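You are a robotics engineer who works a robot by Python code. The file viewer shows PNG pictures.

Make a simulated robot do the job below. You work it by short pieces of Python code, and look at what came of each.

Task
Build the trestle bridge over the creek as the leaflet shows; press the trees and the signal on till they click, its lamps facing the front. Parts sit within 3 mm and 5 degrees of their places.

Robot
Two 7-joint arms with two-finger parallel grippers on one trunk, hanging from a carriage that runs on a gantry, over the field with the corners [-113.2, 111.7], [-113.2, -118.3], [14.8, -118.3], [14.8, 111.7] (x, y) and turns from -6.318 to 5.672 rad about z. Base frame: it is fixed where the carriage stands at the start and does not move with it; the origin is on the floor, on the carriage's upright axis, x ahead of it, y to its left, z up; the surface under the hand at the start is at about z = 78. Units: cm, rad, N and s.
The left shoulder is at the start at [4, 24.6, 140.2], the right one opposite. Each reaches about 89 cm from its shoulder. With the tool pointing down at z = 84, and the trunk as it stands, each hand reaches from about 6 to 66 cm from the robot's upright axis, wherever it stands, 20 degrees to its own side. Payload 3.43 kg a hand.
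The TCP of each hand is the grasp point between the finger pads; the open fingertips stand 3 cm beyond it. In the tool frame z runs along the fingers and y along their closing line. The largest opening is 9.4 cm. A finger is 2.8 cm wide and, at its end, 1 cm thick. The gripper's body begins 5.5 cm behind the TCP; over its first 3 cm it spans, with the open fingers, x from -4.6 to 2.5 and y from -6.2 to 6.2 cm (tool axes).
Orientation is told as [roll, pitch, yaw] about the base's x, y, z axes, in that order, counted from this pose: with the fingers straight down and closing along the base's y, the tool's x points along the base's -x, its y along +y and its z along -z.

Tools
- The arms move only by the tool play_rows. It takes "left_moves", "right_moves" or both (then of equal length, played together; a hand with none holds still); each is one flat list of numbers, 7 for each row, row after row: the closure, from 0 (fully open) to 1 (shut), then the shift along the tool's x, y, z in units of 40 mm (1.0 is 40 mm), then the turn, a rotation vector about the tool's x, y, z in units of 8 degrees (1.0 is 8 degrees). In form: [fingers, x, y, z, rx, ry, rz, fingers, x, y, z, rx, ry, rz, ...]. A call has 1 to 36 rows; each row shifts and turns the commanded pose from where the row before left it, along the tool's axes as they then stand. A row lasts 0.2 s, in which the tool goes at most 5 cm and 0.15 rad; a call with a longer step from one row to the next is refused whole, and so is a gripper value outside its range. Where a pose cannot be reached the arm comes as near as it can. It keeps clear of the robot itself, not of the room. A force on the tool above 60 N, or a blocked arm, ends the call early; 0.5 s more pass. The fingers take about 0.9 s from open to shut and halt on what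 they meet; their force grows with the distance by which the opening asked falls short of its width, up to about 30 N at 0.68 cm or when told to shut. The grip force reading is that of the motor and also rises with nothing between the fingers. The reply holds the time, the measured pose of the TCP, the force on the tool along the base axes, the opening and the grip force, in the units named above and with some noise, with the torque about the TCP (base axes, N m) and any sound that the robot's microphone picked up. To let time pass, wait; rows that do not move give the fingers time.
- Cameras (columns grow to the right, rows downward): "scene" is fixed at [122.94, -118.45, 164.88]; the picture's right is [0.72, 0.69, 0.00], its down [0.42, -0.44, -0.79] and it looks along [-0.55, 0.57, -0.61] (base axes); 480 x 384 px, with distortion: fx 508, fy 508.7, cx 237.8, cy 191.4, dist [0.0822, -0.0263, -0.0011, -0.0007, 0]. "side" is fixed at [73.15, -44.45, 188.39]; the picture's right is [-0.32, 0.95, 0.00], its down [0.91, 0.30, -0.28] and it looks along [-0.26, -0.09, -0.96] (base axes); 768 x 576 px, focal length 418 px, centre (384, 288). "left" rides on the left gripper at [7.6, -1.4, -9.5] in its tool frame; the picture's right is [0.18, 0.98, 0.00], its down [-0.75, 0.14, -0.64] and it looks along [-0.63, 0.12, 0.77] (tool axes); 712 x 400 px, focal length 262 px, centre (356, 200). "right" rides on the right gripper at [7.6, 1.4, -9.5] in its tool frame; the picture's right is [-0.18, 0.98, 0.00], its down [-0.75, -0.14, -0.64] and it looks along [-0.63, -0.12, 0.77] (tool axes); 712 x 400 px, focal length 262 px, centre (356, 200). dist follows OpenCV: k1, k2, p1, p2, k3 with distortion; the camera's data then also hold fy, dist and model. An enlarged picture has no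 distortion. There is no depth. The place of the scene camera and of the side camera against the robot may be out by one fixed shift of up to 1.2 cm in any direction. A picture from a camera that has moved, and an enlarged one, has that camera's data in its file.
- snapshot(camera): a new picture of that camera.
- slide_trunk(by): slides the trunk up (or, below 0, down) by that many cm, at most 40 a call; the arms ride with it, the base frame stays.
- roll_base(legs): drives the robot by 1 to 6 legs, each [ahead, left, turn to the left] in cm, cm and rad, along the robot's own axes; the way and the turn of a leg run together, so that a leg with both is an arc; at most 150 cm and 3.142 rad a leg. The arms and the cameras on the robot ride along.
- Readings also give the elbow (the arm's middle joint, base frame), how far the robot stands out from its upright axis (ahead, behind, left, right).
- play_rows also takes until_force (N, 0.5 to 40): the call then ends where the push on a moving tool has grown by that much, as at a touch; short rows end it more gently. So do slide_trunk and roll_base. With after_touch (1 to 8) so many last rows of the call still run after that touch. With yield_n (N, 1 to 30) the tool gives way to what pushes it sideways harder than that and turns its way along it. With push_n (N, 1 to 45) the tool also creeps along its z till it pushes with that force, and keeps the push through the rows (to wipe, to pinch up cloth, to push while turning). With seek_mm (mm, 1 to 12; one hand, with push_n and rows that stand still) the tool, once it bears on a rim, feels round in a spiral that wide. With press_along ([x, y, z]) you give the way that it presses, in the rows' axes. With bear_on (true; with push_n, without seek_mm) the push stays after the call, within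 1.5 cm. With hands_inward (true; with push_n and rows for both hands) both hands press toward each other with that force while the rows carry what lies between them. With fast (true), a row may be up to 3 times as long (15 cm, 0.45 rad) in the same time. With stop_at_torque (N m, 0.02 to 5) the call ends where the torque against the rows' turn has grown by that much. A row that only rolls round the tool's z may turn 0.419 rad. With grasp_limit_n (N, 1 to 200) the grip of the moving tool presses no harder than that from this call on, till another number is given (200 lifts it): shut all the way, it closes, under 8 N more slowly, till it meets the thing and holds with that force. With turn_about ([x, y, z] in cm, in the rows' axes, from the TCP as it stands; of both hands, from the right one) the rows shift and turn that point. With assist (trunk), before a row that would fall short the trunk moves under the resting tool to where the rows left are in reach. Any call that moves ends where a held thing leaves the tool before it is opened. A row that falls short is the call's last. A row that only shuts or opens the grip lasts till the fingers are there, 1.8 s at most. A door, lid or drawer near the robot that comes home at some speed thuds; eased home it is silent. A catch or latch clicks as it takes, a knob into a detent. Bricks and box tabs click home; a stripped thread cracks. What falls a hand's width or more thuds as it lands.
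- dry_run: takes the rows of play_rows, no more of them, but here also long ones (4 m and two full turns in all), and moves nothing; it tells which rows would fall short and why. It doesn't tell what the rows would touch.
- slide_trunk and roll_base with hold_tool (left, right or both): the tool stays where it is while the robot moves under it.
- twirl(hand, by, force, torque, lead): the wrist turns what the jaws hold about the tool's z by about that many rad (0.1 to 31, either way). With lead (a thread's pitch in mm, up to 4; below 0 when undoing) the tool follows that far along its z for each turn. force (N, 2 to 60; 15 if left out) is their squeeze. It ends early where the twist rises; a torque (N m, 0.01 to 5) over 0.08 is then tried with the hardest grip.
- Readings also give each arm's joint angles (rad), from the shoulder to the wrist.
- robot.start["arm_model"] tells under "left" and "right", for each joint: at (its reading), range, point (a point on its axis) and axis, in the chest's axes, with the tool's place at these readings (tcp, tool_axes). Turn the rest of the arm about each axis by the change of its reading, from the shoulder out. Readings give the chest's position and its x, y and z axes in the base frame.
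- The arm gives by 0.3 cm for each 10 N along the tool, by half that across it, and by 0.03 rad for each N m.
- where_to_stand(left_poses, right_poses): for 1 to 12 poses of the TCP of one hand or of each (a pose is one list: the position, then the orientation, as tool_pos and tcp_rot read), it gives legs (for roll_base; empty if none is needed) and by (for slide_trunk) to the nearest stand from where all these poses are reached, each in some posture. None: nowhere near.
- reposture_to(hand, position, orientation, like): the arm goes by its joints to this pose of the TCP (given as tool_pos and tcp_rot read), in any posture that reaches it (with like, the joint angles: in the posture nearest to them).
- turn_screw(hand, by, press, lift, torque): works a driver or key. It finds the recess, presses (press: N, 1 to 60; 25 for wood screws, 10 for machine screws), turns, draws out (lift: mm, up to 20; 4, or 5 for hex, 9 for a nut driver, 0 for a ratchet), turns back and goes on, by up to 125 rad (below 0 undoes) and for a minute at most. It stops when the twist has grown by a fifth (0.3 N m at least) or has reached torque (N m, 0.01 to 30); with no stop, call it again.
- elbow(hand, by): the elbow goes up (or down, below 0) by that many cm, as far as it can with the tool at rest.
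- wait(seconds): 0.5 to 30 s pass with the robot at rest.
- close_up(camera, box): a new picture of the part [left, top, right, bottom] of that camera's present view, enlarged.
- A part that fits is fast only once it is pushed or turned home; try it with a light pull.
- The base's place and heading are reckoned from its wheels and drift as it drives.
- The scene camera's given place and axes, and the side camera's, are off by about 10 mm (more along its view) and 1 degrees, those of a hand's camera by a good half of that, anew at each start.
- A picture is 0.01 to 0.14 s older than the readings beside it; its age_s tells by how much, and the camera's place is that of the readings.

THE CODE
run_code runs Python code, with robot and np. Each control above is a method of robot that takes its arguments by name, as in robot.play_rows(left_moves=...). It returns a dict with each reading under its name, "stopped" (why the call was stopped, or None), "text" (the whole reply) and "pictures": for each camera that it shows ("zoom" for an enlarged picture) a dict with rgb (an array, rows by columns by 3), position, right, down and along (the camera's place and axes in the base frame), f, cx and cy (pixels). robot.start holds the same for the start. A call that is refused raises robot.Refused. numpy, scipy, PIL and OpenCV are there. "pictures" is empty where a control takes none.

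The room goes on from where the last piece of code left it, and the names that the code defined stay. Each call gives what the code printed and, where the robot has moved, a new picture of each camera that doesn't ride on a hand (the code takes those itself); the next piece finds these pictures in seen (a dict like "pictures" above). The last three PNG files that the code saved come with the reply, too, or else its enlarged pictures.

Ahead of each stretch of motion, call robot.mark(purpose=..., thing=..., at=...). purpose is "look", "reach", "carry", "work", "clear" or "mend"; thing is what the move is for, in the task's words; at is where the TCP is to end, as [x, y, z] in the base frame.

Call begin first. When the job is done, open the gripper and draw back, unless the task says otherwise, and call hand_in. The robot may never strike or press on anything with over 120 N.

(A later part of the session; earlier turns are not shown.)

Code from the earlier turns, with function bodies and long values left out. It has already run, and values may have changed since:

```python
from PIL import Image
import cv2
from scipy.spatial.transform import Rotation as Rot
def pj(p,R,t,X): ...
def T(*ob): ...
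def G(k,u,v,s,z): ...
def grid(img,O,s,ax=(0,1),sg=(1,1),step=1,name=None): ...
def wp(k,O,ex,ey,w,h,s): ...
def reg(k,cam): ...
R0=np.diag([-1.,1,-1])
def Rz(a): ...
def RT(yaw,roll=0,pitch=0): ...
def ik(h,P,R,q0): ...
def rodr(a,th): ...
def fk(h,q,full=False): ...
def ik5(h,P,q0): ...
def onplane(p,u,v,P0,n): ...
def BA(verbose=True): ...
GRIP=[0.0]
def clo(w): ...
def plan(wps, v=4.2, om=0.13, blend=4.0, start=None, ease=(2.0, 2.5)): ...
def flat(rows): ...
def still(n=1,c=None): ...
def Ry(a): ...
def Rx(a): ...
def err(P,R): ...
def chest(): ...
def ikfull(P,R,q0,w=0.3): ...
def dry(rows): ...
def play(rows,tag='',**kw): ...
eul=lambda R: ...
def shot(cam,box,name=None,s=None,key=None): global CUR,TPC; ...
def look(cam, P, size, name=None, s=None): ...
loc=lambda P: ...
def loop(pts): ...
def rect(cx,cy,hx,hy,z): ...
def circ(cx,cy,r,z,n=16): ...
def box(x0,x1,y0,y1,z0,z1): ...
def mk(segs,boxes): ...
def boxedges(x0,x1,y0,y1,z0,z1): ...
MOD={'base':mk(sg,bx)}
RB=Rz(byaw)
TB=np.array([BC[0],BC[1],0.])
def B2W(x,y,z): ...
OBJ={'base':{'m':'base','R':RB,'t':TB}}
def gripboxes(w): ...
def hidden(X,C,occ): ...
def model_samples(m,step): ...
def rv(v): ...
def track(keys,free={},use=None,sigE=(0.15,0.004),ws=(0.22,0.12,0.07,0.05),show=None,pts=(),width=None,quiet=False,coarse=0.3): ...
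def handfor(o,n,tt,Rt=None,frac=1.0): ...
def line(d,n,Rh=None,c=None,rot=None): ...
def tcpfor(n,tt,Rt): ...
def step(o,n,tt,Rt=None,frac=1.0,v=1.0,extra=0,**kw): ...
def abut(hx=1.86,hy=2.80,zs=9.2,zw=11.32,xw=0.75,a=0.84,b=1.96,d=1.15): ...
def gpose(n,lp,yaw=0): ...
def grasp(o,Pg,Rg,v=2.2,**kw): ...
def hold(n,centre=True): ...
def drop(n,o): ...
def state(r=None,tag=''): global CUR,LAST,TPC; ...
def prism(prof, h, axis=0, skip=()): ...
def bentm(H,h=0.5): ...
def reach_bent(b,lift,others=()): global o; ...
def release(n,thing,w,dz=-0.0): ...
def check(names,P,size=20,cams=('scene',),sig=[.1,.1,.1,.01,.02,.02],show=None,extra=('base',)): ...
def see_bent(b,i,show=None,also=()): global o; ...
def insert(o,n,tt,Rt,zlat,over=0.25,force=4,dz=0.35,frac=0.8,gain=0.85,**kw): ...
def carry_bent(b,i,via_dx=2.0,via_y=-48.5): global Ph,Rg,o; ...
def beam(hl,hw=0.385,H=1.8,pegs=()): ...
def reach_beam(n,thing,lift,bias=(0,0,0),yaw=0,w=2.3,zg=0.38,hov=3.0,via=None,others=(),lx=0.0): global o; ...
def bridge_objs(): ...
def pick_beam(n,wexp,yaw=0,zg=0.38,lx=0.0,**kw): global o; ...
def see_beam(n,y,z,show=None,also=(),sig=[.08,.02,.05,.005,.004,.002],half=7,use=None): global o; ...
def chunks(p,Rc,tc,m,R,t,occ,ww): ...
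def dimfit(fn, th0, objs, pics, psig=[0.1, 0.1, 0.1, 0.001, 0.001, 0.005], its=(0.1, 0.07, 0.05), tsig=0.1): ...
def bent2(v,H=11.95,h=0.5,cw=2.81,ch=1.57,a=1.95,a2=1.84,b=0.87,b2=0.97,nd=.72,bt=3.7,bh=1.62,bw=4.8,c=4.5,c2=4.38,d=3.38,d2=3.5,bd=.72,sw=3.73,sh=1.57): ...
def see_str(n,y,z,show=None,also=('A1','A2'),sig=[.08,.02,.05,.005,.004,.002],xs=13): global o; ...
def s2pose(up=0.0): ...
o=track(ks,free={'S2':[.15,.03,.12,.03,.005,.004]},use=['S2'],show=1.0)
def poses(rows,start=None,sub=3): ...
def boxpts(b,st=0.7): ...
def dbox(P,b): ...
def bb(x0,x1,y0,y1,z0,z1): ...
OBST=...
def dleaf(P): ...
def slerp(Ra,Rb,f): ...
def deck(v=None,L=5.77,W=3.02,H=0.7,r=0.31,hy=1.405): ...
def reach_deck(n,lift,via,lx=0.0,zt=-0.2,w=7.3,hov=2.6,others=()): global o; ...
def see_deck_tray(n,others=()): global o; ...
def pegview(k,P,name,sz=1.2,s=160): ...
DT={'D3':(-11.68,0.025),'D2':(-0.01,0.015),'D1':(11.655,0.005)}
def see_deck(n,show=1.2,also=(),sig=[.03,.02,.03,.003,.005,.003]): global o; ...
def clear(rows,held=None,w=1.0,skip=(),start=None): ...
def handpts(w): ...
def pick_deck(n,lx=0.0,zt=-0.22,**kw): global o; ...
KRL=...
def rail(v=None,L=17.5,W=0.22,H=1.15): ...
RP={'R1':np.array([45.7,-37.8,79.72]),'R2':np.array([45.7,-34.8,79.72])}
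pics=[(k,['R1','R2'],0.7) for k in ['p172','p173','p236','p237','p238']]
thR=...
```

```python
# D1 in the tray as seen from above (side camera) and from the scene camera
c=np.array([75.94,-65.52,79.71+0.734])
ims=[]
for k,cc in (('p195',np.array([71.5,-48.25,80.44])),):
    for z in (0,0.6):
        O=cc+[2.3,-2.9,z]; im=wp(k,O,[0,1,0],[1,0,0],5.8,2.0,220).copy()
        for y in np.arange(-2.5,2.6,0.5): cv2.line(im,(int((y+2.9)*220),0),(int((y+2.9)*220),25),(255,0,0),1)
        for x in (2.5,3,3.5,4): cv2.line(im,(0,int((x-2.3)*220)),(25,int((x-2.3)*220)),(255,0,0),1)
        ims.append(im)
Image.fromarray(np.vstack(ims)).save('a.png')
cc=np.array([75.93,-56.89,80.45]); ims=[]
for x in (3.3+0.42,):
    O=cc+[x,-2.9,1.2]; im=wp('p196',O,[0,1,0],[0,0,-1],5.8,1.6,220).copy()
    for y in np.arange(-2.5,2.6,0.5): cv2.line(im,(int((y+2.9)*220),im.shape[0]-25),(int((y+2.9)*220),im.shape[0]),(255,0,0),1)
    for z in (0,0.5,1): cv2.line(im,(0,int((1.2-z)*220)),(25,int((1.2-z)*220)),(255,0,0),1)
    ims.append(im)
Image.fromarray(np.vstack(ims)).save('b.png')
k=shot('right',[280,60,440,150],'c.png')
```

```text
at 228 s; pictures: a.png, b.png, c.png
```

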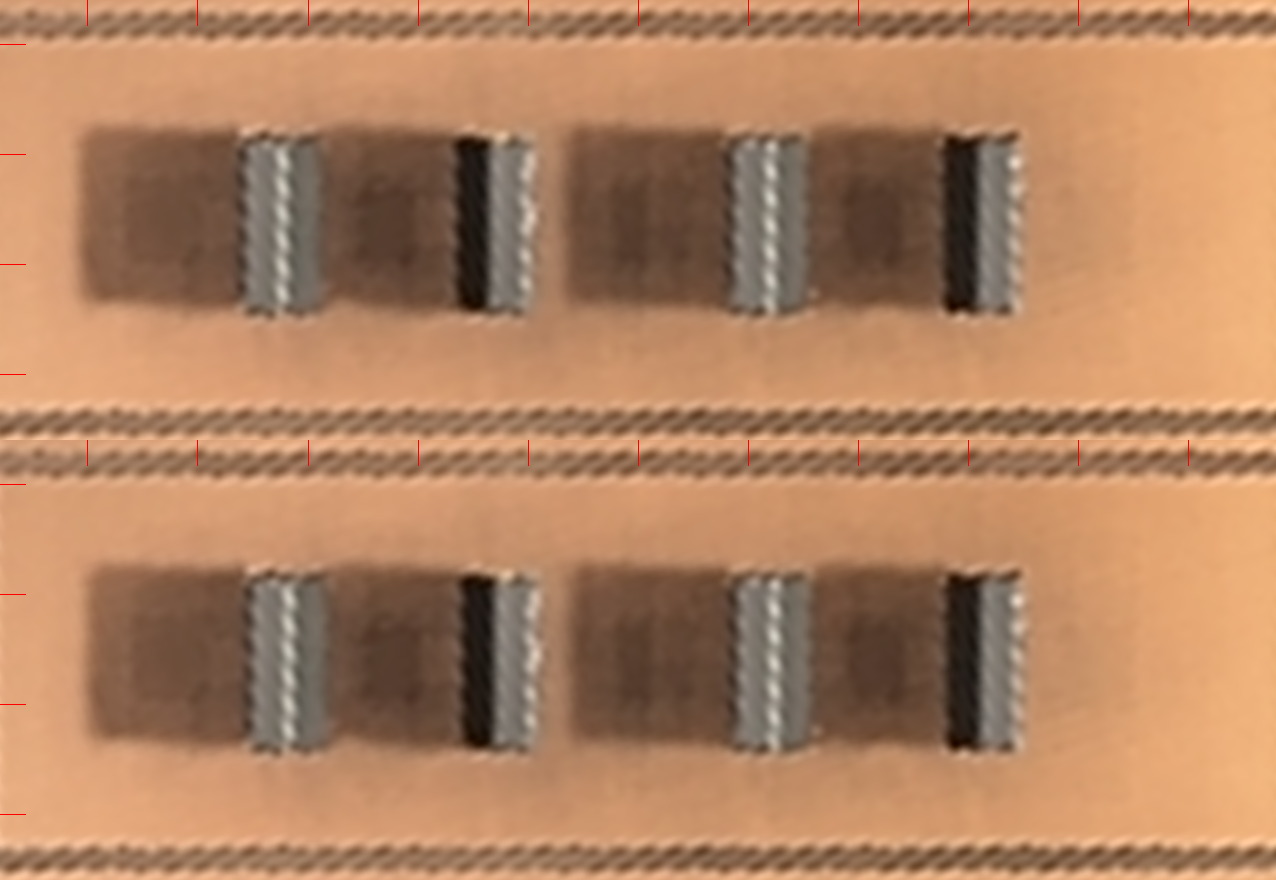

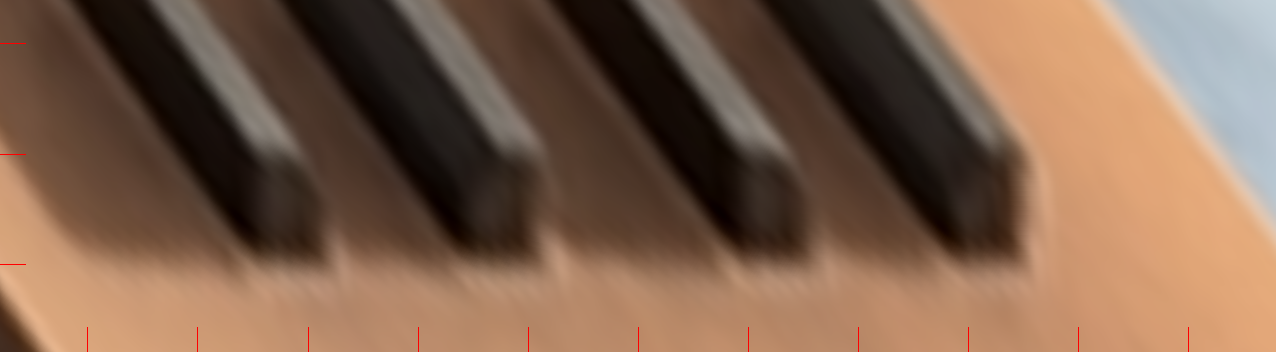

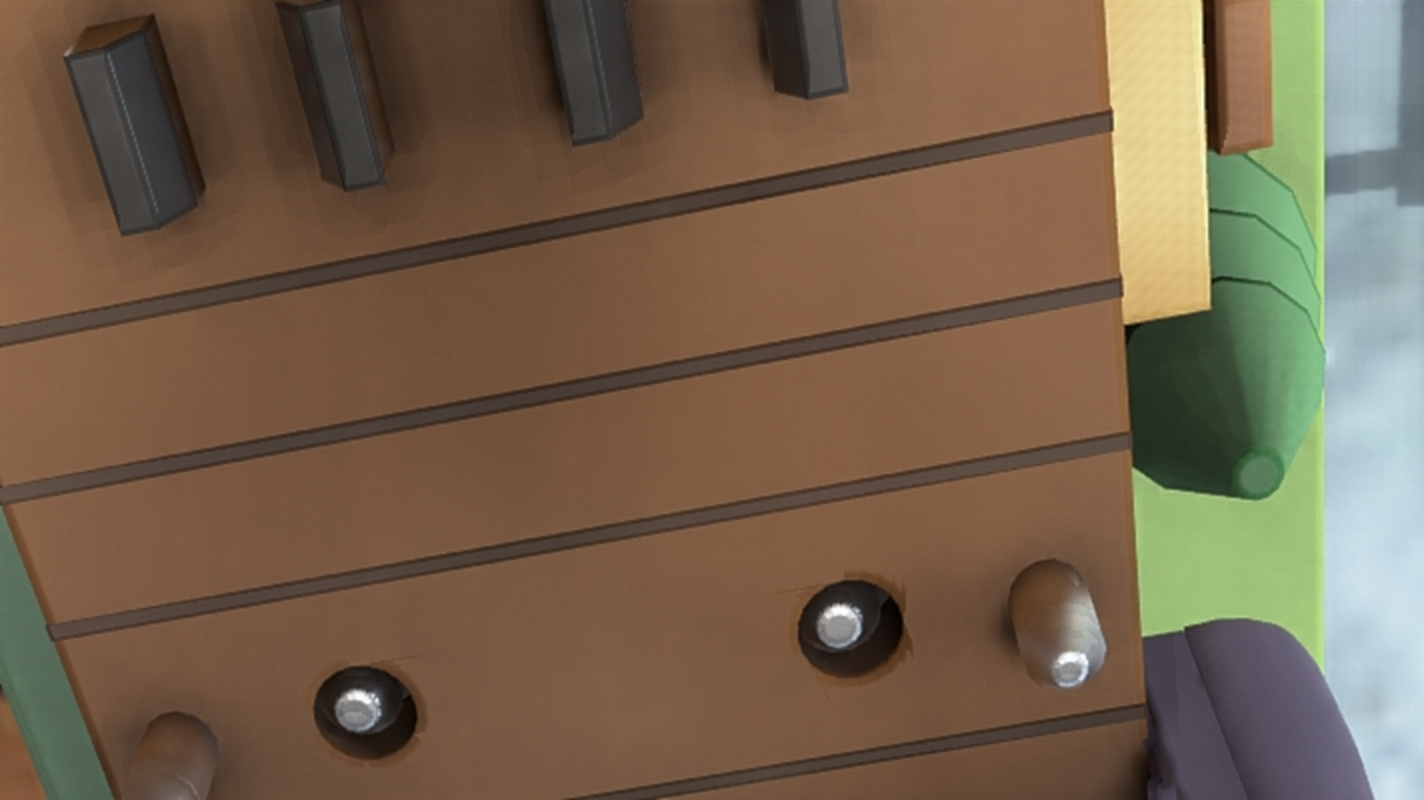

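```python
def deck2(L=5.765,W=2.999,H=0.734,r=0.304,hy=1.402):
    s=boxedges(-L,L,-W,W,0,H)+circ(0,hy,r,H,12)+circ(0,-hy,r,H,12)
    bs=[box(-L,L,-W,W,0,H)]+[box(-.22,.22,y-.22,y+.22,H,H+0.95) for y in (-2.51,2.51)]
    for x in (-3.32,3.32):
        for c in (-1.1,1.1):
            for sg in (-1,1):
                y0,y1=sorted((c+sg*0.47,c+sg*0.65)); bs.append(box(x-.4,x+.4,y0,y1,H,H+.5)); y0,y1=sorted((c+sg*0.31,c+sg*0.65)); bs.append(box(x-.4,x+.4,y0,y1,H,H+.25))
                s.append(((x-.4,c+sg*0.65,H+.5),(x+.4,c+sg*0.65,H+.5)))
    return mk(s,bs)
MOD['deck']=deck2()
release('D1','deck panel',7.2)
LX=5.83
def reach_bar(n,thing,lift,via,lx,zg,w,hov=2.6,bias=(0,0,0),skip=('caps','braces','decks'),w0=None):
    Pg,Rg=gpose(n,[lx,0,zg+3.0]); Ph=Pg+[0,0,hov]+np.array(bias)
    robot.mark(purpose='reach',thing=thing,at=Pg.round(1).tolist())
    rows=plan([(CUR[0]+[0,0,lift],),(via,),(Ph+[0,0,4.5],Rg,clo(w)),(Ph,)],blend=[1.5,5,2.2],om=0.145); print(len(rows))
    clear(rows,w=w0 or w,skip=skip,start=CUR)
    return rows,Ph,Rg
def see_bar_tray(n,lx,others=()):
    global o
    c=OBJ[n]['t']; ex=OBJ[n]['R'][:,0]
    ks=[look('right',c+ex*(lx-2)+[0,0,1],24),look('scene',c-ex*11+[0,0,1],22),look('scene',c+ex*11+[0,0,1],22)]
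    o=track(ks,free={n:[.03,.02,.01,0,0,.002]},use=[n,*others],show=1.2)
rows,Ph,Rg=reach_bar('R1','rail',4.2,[55,-46,96],LX,0.3,1.7,w0=7.2)
```

```text
open pos [ 61.53 -61.54  95.81] rpy [ 0.    -0.005  0.003] F [-0.1, -0.1, -0.1] M [-0.02, -0.02, 0.03] w 7.21 g 0.0 t 229.2
11
hand {'A2': (0.7, 1.3), 'tree2': (4.1, 0.0)}
at 229 s; pictures: scene, side
```

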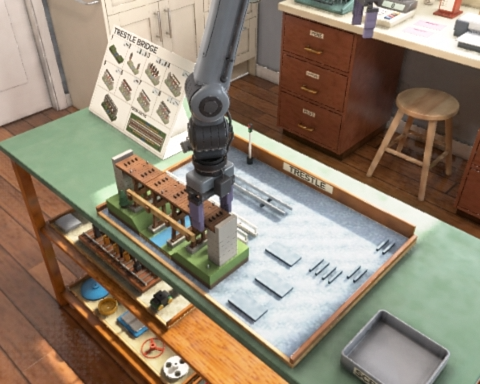

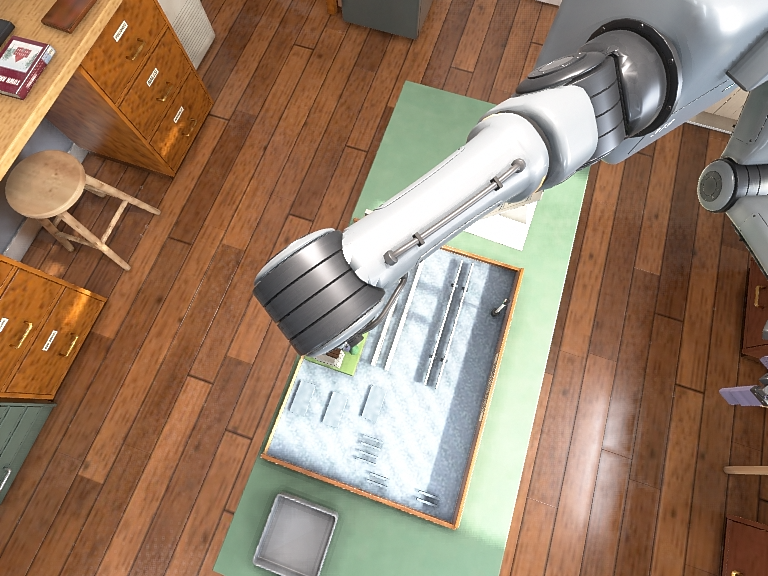

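```python
rows,Ph,Rg=reach_bar('R1','rail',4.6,[55.5,-48,99.5],LX,0.3,1.7,w0=7.2,skip=('caps','braces'))
ps=poses(rows,CUR); X=handpts(7.2); print([round(float(dbox(X@R.T+p,OBST['decks']).min()),1) for p,R in ps[::3]])
play(rows); err(Ph,Rg); print(LAST['right_joint angles'])
see_bar_tray('R1',LX,['R2']); print(o['hand'][0],Ph)
```

```text
12
hand {'A2': (0.8, 1.3), 'tree2': (4.1, 0.0), 'decks': (0.4, 1.3)}
[0.4, 0.4, 1.9, 2.5, 2.3, 3.4, 6.2, 8.9, 11.4, 14.1, 15.8, 15.9, 15.9]
 pos [ 51.82 -37.6   85.66] rpy [-0.002  0.004 -0.006] F [0.2, -0.2, -0.1] M [-0.01, 0.02, 0.0] w 4.56 g 0.1 t 232.5
  err pos [ 0.299  0.166 -0.01 ] rot mrad [-2.2  3.5 -6.6]
[-0.456, 1.19, -0.709, 1.899, -0.456, -0.642, 2.447]
 fit: p241/R1:78,0.13mm p241/R2:34,0.13mm p242/R1:99,0.07mm p242/R2:82,0.17mm p243/R1:97,0.06mm p243/R2:105,0.07mm
 hand err [ 0.   -0.09 -0.12 -2.64 -0.4   0.63] sd [0.15 0.02 0.06 3.6  3.9  1.08]
 R1: moved [0.   0.   0.   0.   0.   0.17] sd [0.02 0.01 0.01 0.   0.   0.4 ] | in base frame [-1.94 23.96 79.77] rpy mrad [ 0.9 -0.2 -0.6]
[ 51.806 -37.707  85.527] [ 51.519 -37.763  85.667]
at 233 s; pictures: scene, side, a.png, b.png, c.png
```

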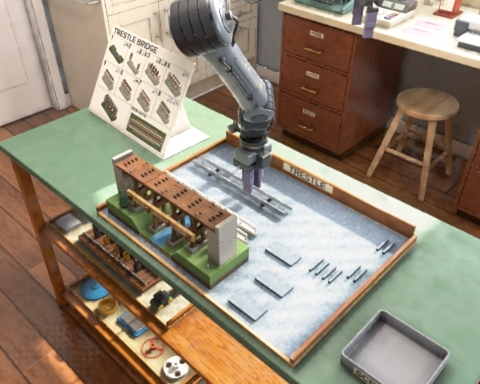

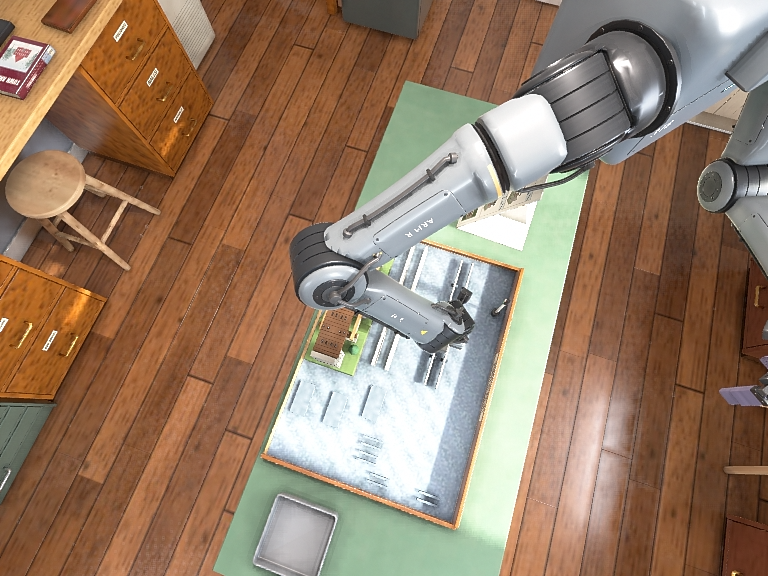

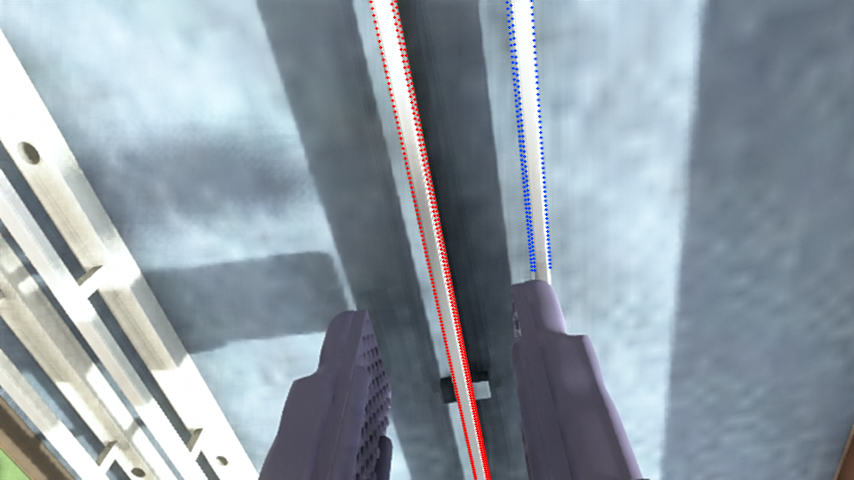

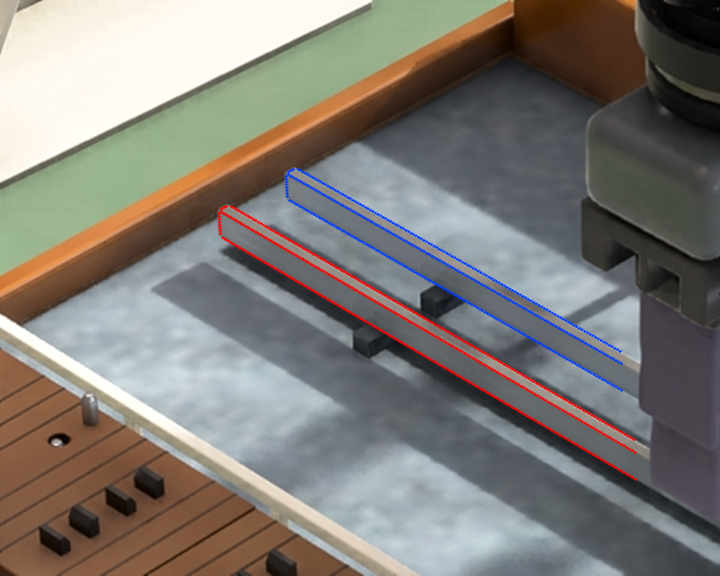

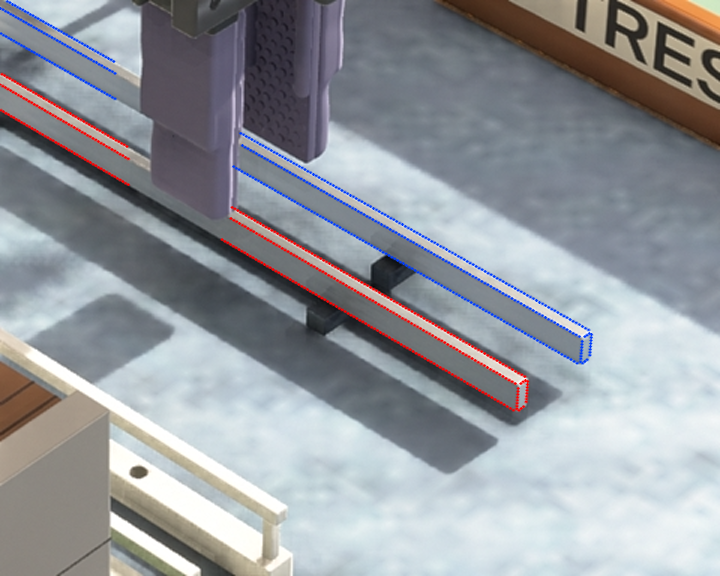

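```python
r=robot.snapshot(camera='right'); print({k:r[k] for k in r if k.startswith('right') and ('grip' in k or 'pos' in k)}); print(r['text'][:600]); print(GRIP, clo(1.7))
k=look('scene',CUR[0]-[0,0,2],14,'a.png')
```

```text
{}
taken
[np.float64(0.8195329087048833)] 0.8195329087048833
at 233 s; pictures: a.png
```

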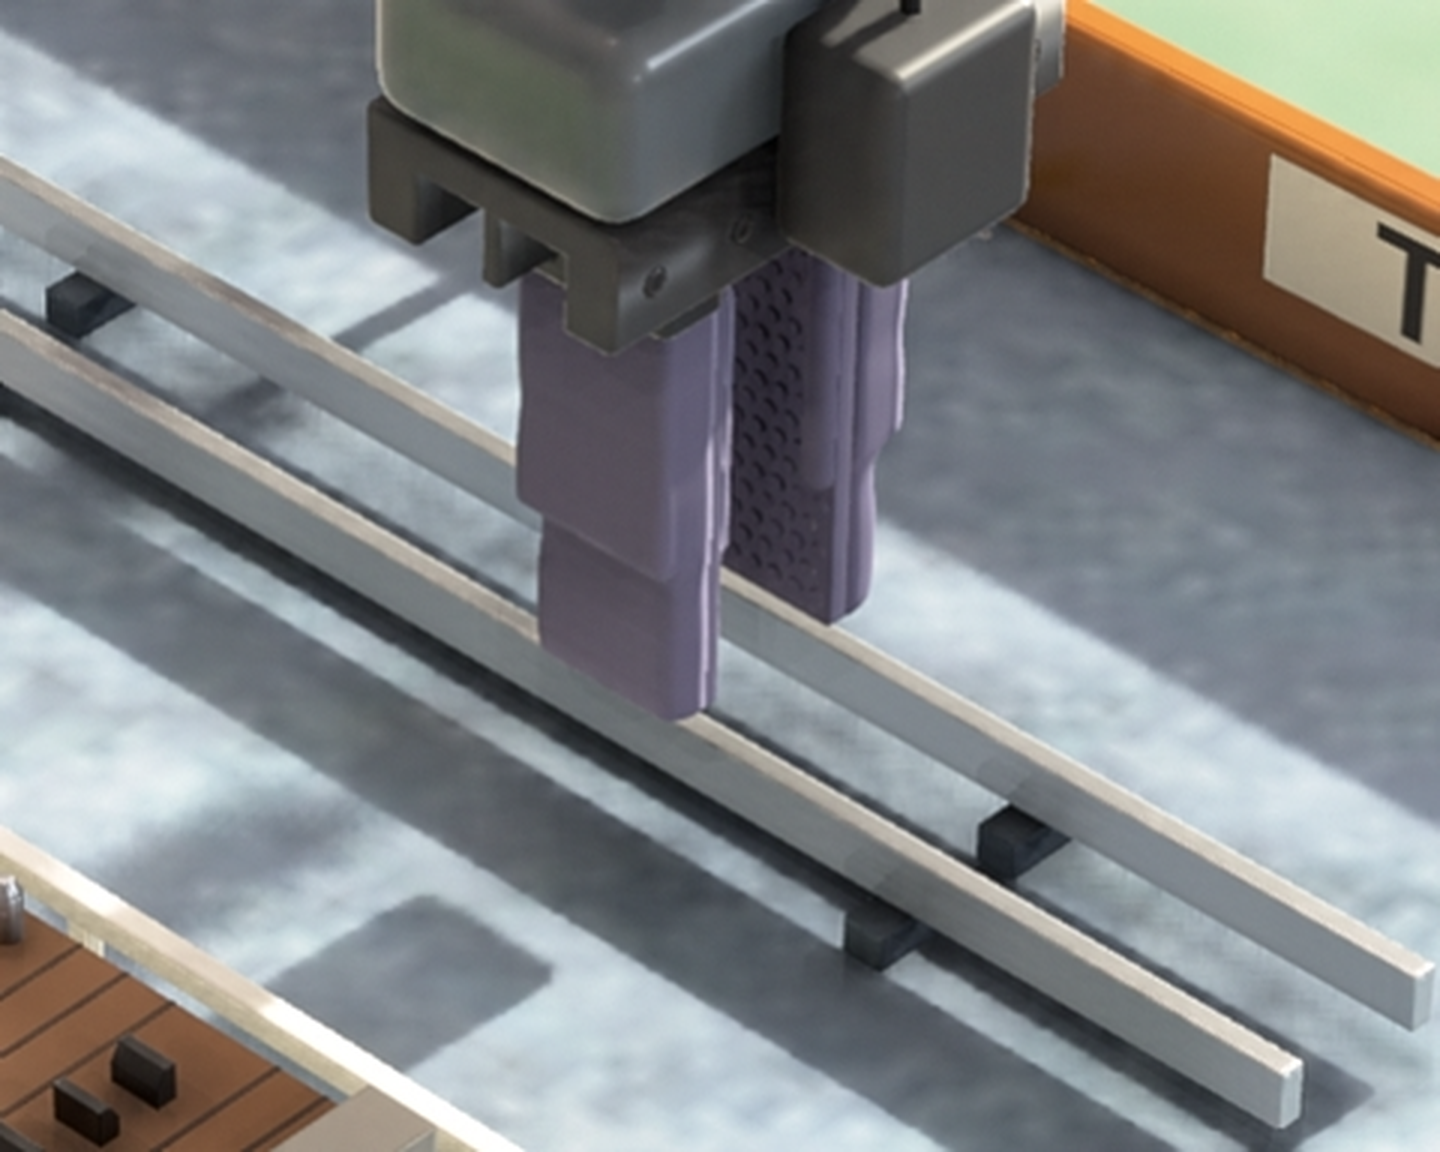

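```python
def pick_bar(n,wexp,lx,zg,**kw):
    global o
    Pg,Rg=gpose(n,[lx,0,zg+3.0]); grasp(o,Pg,Rg,v=1.4,**kw); c=OBJ[n]['t'].copy(); ex=OBJ[n]['R'][:,0]
    if abs(LAST['right_grip_width']-wexp)>0.2: print('NOT GRIPPED?'); return False
    hold(n)
    ks=[look('right',CUR[0]+CUR[1]@[2.5,0,2],20),look('scene',c-ex*11+[0,0,1],22),look('scene',c+ex*11+[0,0,1],22)]
    o=track(ks,free={n:[.15,.02,.12,.01,.005,.004]},use=[n],show=1.1); print(OBJ[n]['t'],np.round(Rot.from_matrix(R0@OBJ[n]['R']).as_rotvec()*1e3,1)); return True
pick_bar('R1',0.4,LX,0.27,grasp_limit_n=200)
```

```text
grip pos [ 51.3  -37.73  83.08] rpy [ 0.002 -0.001  0.002] F [-1.4, -0.1, 0.6] M [0.0, 0.0, 0.02] w 0.38 g 29.8 t 235.6
in hand [5.612 0.    3.303]
 fit: p245/R1:30,0.14mm p246/R1:106,0.06mm p247/R1:96,0.04mm
 hand err [ 0.02 -0.03  0.05 -1.23  0.85  3.38] sd [0.11 0.1  0.11 3.8  3.17 2.62]
 R1: moved [0.02 0.01 0.01 1.49 0.89 2.61] sd [0.11 0.01 0.09 6.4  3.3  2.48] | in base frame [-1.9  23.94 79.83] rpy mrad [1.1 1.5 5.4]
[5.593 0.008 3.29 ] [0.8 1.7 1.3]
at 236 s; pictures: scene, side, a.png, b.png, c.png
```

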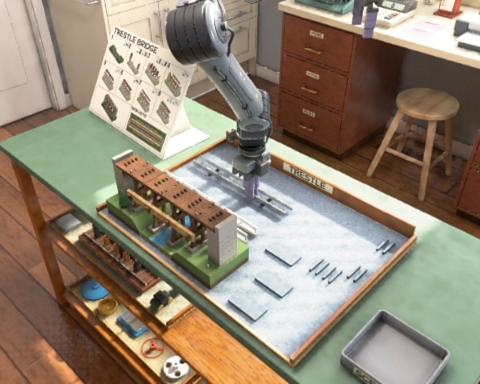

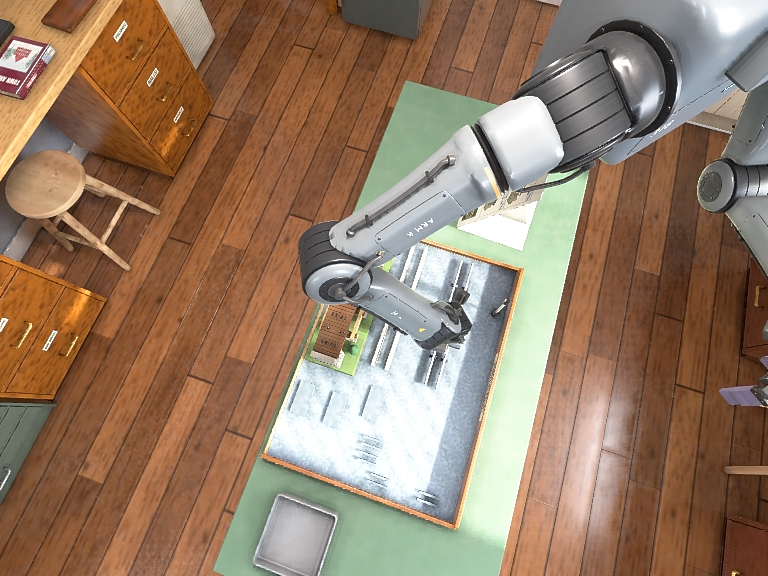

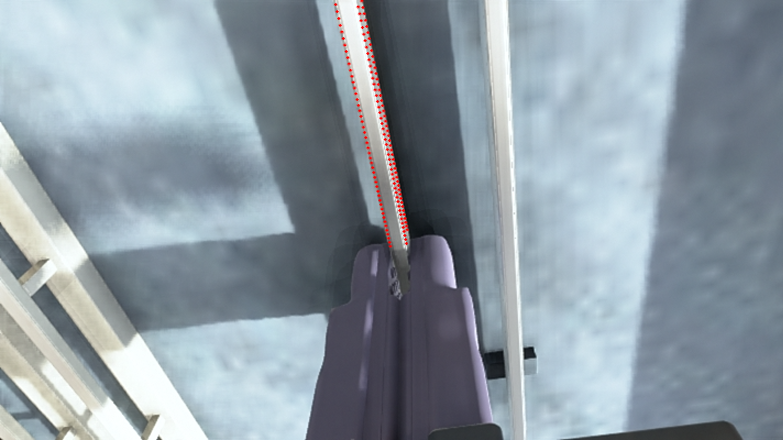

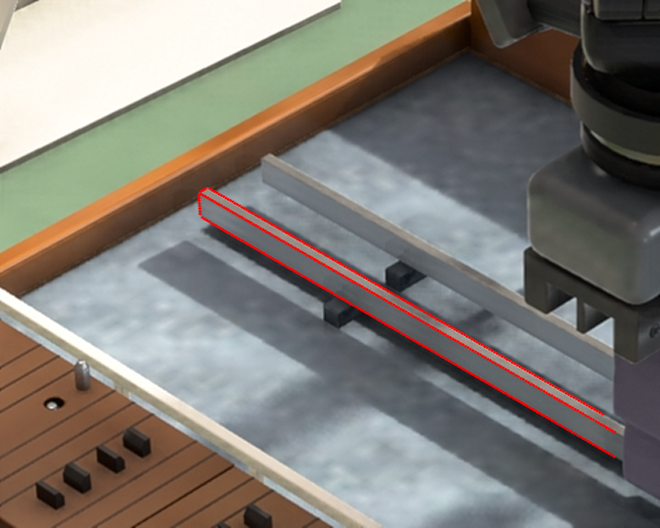

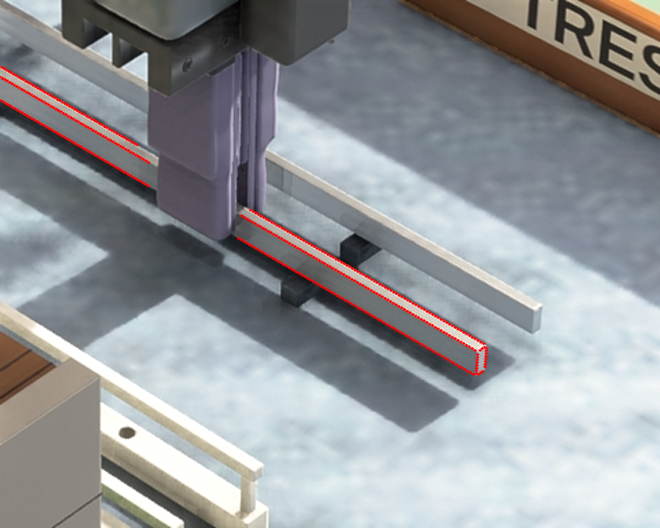

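```python
ks=[look('scene',B2W(x,0,93.5),20) for x in (-12,0,12)]
o_=track(ks,free={n:[.03,.03,.01,.002,.002,.004] for n in ('D1','D2','D3')},use=bridge_objs(),show=None,quiet=True)
for n in ('D3','D2','D1'): print(n,np.round((OBJ[n]['t']-TB)@RB,2),np.round(Rot.from_matrix(RB.T@OBJ[n]['R']).as_euler('xyz')*1e3,1))
Ph,Rh=tcpfor('R1',B2W(0.0,1.16+0.1,95.45),RB)
robot.mark(purpose='carry',thing='rail',at=(Ph-[0,0,1.7]).round(1).tolist())
play(plan([(CUR[0]+[0,-0.3,5],)],v=2.5))
c=CUR[0]+CUR[1]@OBJ['R1']['t']
ks=[look('right',CUR[0]+CUR[1]@[2.5,0,2],20),look('scene',c+[-11,0,0.5],22),look('scene',c+[11,0,0.5],22)]
o=track(ks,free={'R1':[.1,.02,.1,.01,.02,.004]},use=['R1'],show=1.1); print(OBJ['R1']['t'],np.round(Rot.from_matrix(R0@OBJ['R1']['R']).as_rotvec()*1e3,1))
```

```text
D3 [-11.67   0.06  93.02] [4.4 0.5 1. ]
D2 [ 0.03  0.08 93.02] [ 1.7 -0.3  6.8]
D1 [11.67  0.08 93.05] [ 1.8 -4.3  1.7]
 pos [ 51.38 -38.    88.27] rpy [ 0.    -0.002  0.002] F [0.2, -0.2, -0.5] M [-0.01, -0.04, 0.0] w 0.38 g 29.9 t 236.8
 fit: p251/R1:30,0.05mm p252/R1:105,0.18mm p253/R1:96,0.20mm
 hand err [-0.03 -0.02 -0.07  1.4   0.15  2.09] sd [0.1  0.1  0.11 3.83 3.87 2.64]
 R1: moved [-0.01  0.   -0.02 11.94  1.89 -0.05] sd [0.09 0.01 0.08 6.69 4.26 2.43] | in base frame [-1.88 23.69 84.88] rpy mrad [14.5  1.2  4. ]
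[5.605 0.009 3.309] [12.8  3.6  1.2]
at 237 s; pictures: scene, side, a.png, b.png, c.png
```

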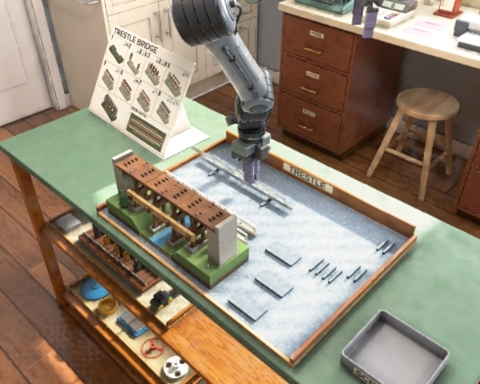

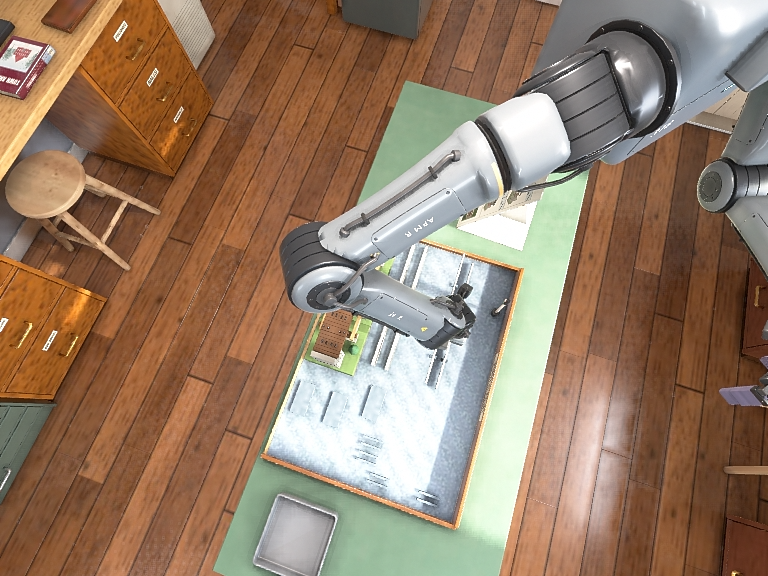

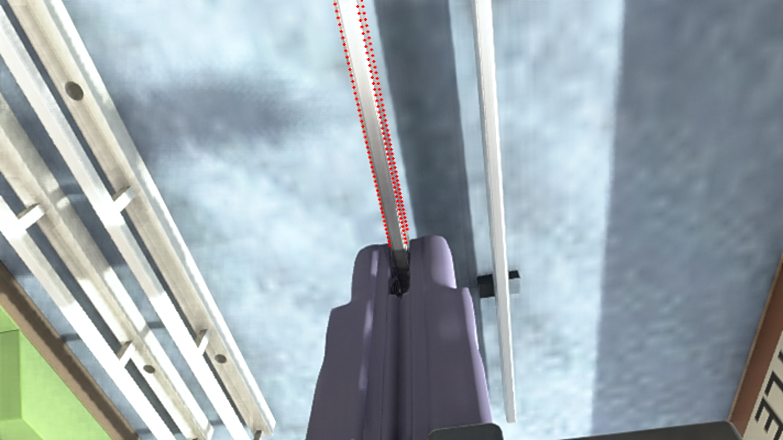

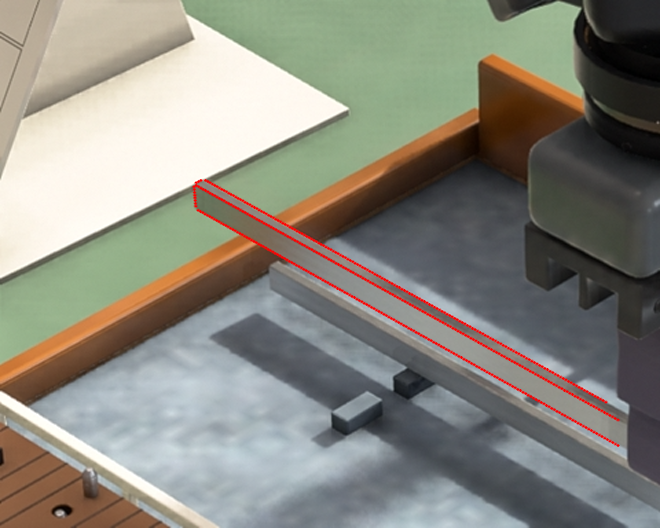

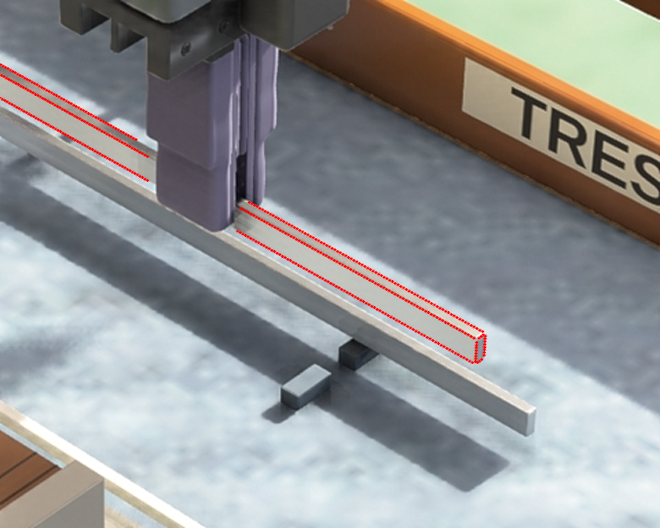

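```python
def zero_roll(n):
    v=Rot.from_matrix(R0@OBJ[n]['R']).as_rotvec(); v[0]=0; OBJ[n]['R']=R0.T@rv(v)
zero_roll('R1')
Ph,Rh=tcpfor('R1',B2W(0.0,1.17+0.1,95.5),RB)
wps=[([52.5,-47,98.5],Rh),(Ph+[0,3.5,1.6],),(Ph+[0,0,0.9],),(Ph,)]
rows=plan(wps,blend=[5,2.5,0.7],v=3.8); print(len(rows)); clear(rows,('R1',[-17.5,17.5,-.23,.23,0,1.1]),w=0.4,skip=('caps',))
play(rows); err(Ph,Rh); print(LAST['right_joint angles'])
def see_bar(n,y,z,lx,L,show=1.2,also=(),sig=[.06,.015,.05,.002,.004,.002]):
    global o
    ks=[look('scene',B2W(-12,y,z),20),look('scene',B2W(12,y,z),20),look('right',B2W(lx-2.5,y*0.6,z-0.5),20),look('scene',B2W(0,y,z),20)]
    fr={n:sig}; fr.update({m:[.02,.02,.01,.002,.002,.003] for m in also})
    o=track(ks,free=fr,use=bridge_objs()+[n],show=show,coarse=0.2)
    t,R=o[n]; print('  ends',[np.round((t+R@[s*L,0,0]-TB)@RB,2) for s in (-1,1)])
see_bar('R1',1.17,94.8,LX,17.46)
```

```text
10
hand {'decks': (1.0, 10.0)}
R1 {'A1': (0.6, 10.0), 'A2': (0.6, 10.0), 'leftwall': (4.5, 0.0), 'decks': (0.7, 10.0)}
 pos [ 53.08 -60.49  98.74] rpy [ 0.003 -0.     0.002] F [0.6, -0.4, -1.5] M [-0.01, -0.05, 0.01] w 0.38 g 30.0 t 239.3
  err pos [-0.182 -0.037 -0.09 ] rot mrad [3.2 3.2 2.2]
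[-0.784, 1.815, -1.25, 2.011, 0.485, -0.22, 2.431]
 fit: p254/base:2,0.14mm p254/A1:68,0.12mm p254/B1:9,0.10mm p254/B2:29,0.14mm p254/G1:13,0.20mm p254/S2:14,0.09mm p254/D2:58,0.08mm p254/D3:95,0.09mm p254/R1:103,0.07mm p255/base:39,0.08mm p255/A2:61,0.17mm p255/B1:7,0.03mm p255/B3:61,0.10mm p255/B4:52,0.14mm p255/G1:59,0.28mm p255/S2:18,0.03mm p255/D1:88,0.10mm p255/D2:50,0.06mm p255/R1:82,0.10mm p256/base:5,0.11mm p256/B3:34,0.09mm p256/B4:26,0.09mm p256/G2:63,0.15mm p256/D1:15,0.14mm p256/D2:58,0.11mm p256/R1:28,0.13mm p257/base:33,0.22mm p257/A1:5,0.13mm p257/B1:50,0.09mm p257/B2:47,0.15mm p257/B3:21,0.07mm p257/G1:64,0.23mm p257/S2:28,0.05mm p257/D1:55,0.09mm p257/D2:91,0.06mm p257/D3:58,0.08mm p257/R1:124,0.08mm
 hand err [ 0.16 -0.14 -0.16 -2.01 -3.55  0.77] sd [0.02 0.01 0.02 1.26 1.6  0.93]
 R1: moved [-0.01 -0.    0.04  0.7   0.26  1.63] sd [0.03 0.01 0.02 1.91 1.98 1.21] | in base frame [-0.03  1.07 95.3 ] rpy mrad [ 1.9 -0.1  4.6]
  ends [array([-17.49,   0.99,  95.29]), array([17.43,  1.15, 95.3 ])]
at 239 s; pictures: scene, side, a.png, b.png, c.png
```

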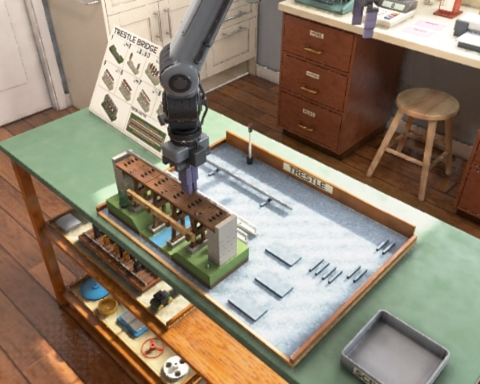

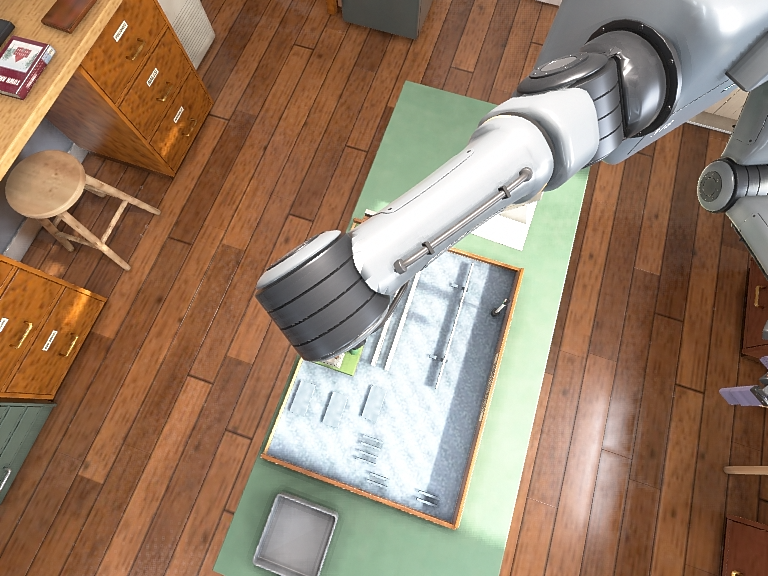

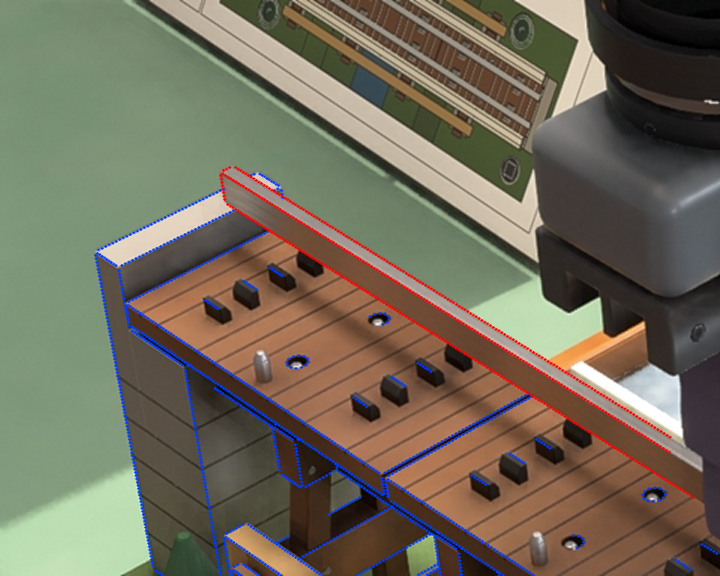

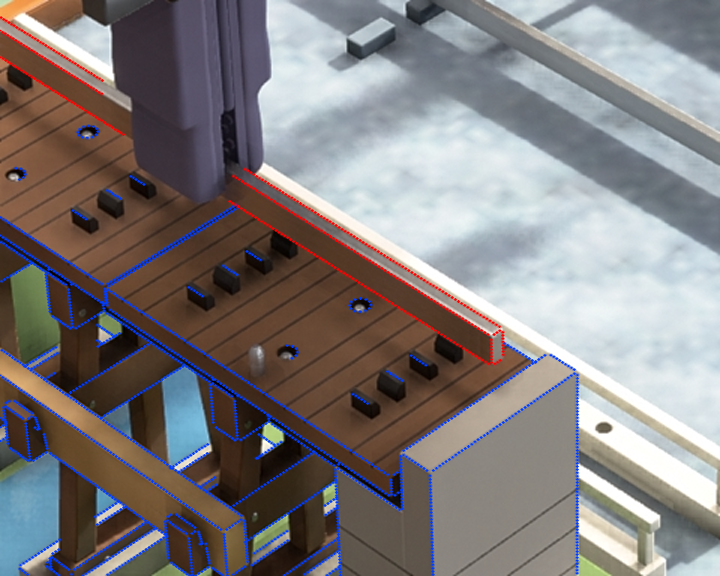

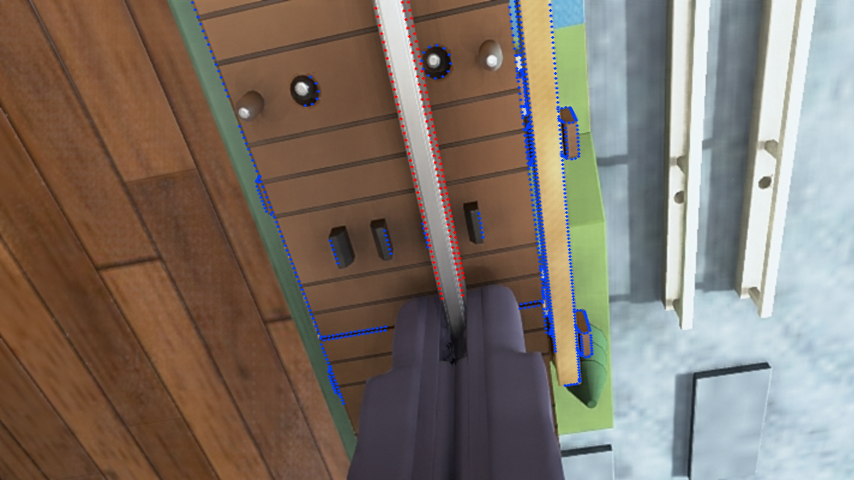

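```python
r=step(o,'R1',B2W(0.0,1.165,94.5),RB@Rz(0.0008),frac=0.75,v=0.5,until_force=2.5)
see_bar('R1',1.17,94.5,LX,17.46)
```

```text
pos [ 53.47 -60.39  97.87] rpy [ 0.002 -0.003  0.004] F [-0.3, -0.1, 0.1] M [-0.03, 0.01, 0.02] w 0.38 g 30.2 t 240.1
  asked [ 0.033  0.079 -0.797] [-1.4  0.1 -2.8] reported [ 0.392  0.098 -0.872] [-1.4 -2.1  1.4] q [-0.777, 1.794, -1.234, 1.993, 0.461, -0.222, 2.433]
 fit: p258/base:3,0.12mm p258/A1:73,0.09mm p258/B1:10,0.08mm p258/B2:34,0.13mm p258/G1:16,0.21mm p258/S2:15,0.05mm p258/D2:63,0.05mm p258/D3:110,0.07mm p258/R1:102,0.05mm p259/base:41,0.06mm p259/A2:62,0.15mm p259/B1:7,0.06mm p259/B3:61,0.11mm p259/B4:53,0.14mm p259/G1:59,0.23mm p259/S2:19,0.04mm p259/D1:96,0.08mm p259/D2:49,0.07mm p259/R1:82,0.06mm p260/base:6,0.17mm p260/B3:31,0.11mm p260/B4:21,0.12mm p260/G2:62,0.19mm p260/D1:16,0.11mm p260/D2:54,0.08mm p260/R1:30,0.15mm p261/base:33,0.27mm p261/A1:5,0.13mm p261/B1:49,0.08mm p261/B2:46,0.16mm p261/B3:24,0.08mm p261/G1:66,0.19mm p261/S2:30,0.04mm p261/D1:61,0.07mm p261/D2:92,0.06mm p261/D3:74,0.07mm p261/R1:123,0.05mm
 hand err [-0.11 -0.12 -0.1  -1.09 -1.34 -0.34] sd [0.02 0.01 0.02 1.33 1.56 0.96]
 R1: moved [-0.02  0.    0.05  0.65  0.25 -0.19] sd [0.03 0.01 0.02 1.91 2.   1.24] | in base frame [ 0.06  1.19 94.53] rpy mrad [2.1 0.2 4.7]
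  ends [array([-17.39,   1.11,  94.53]), array([17.52,  1.27, 94.52])]
at 240 s; pictures: scene, side, a.png, b.png, c.png
```

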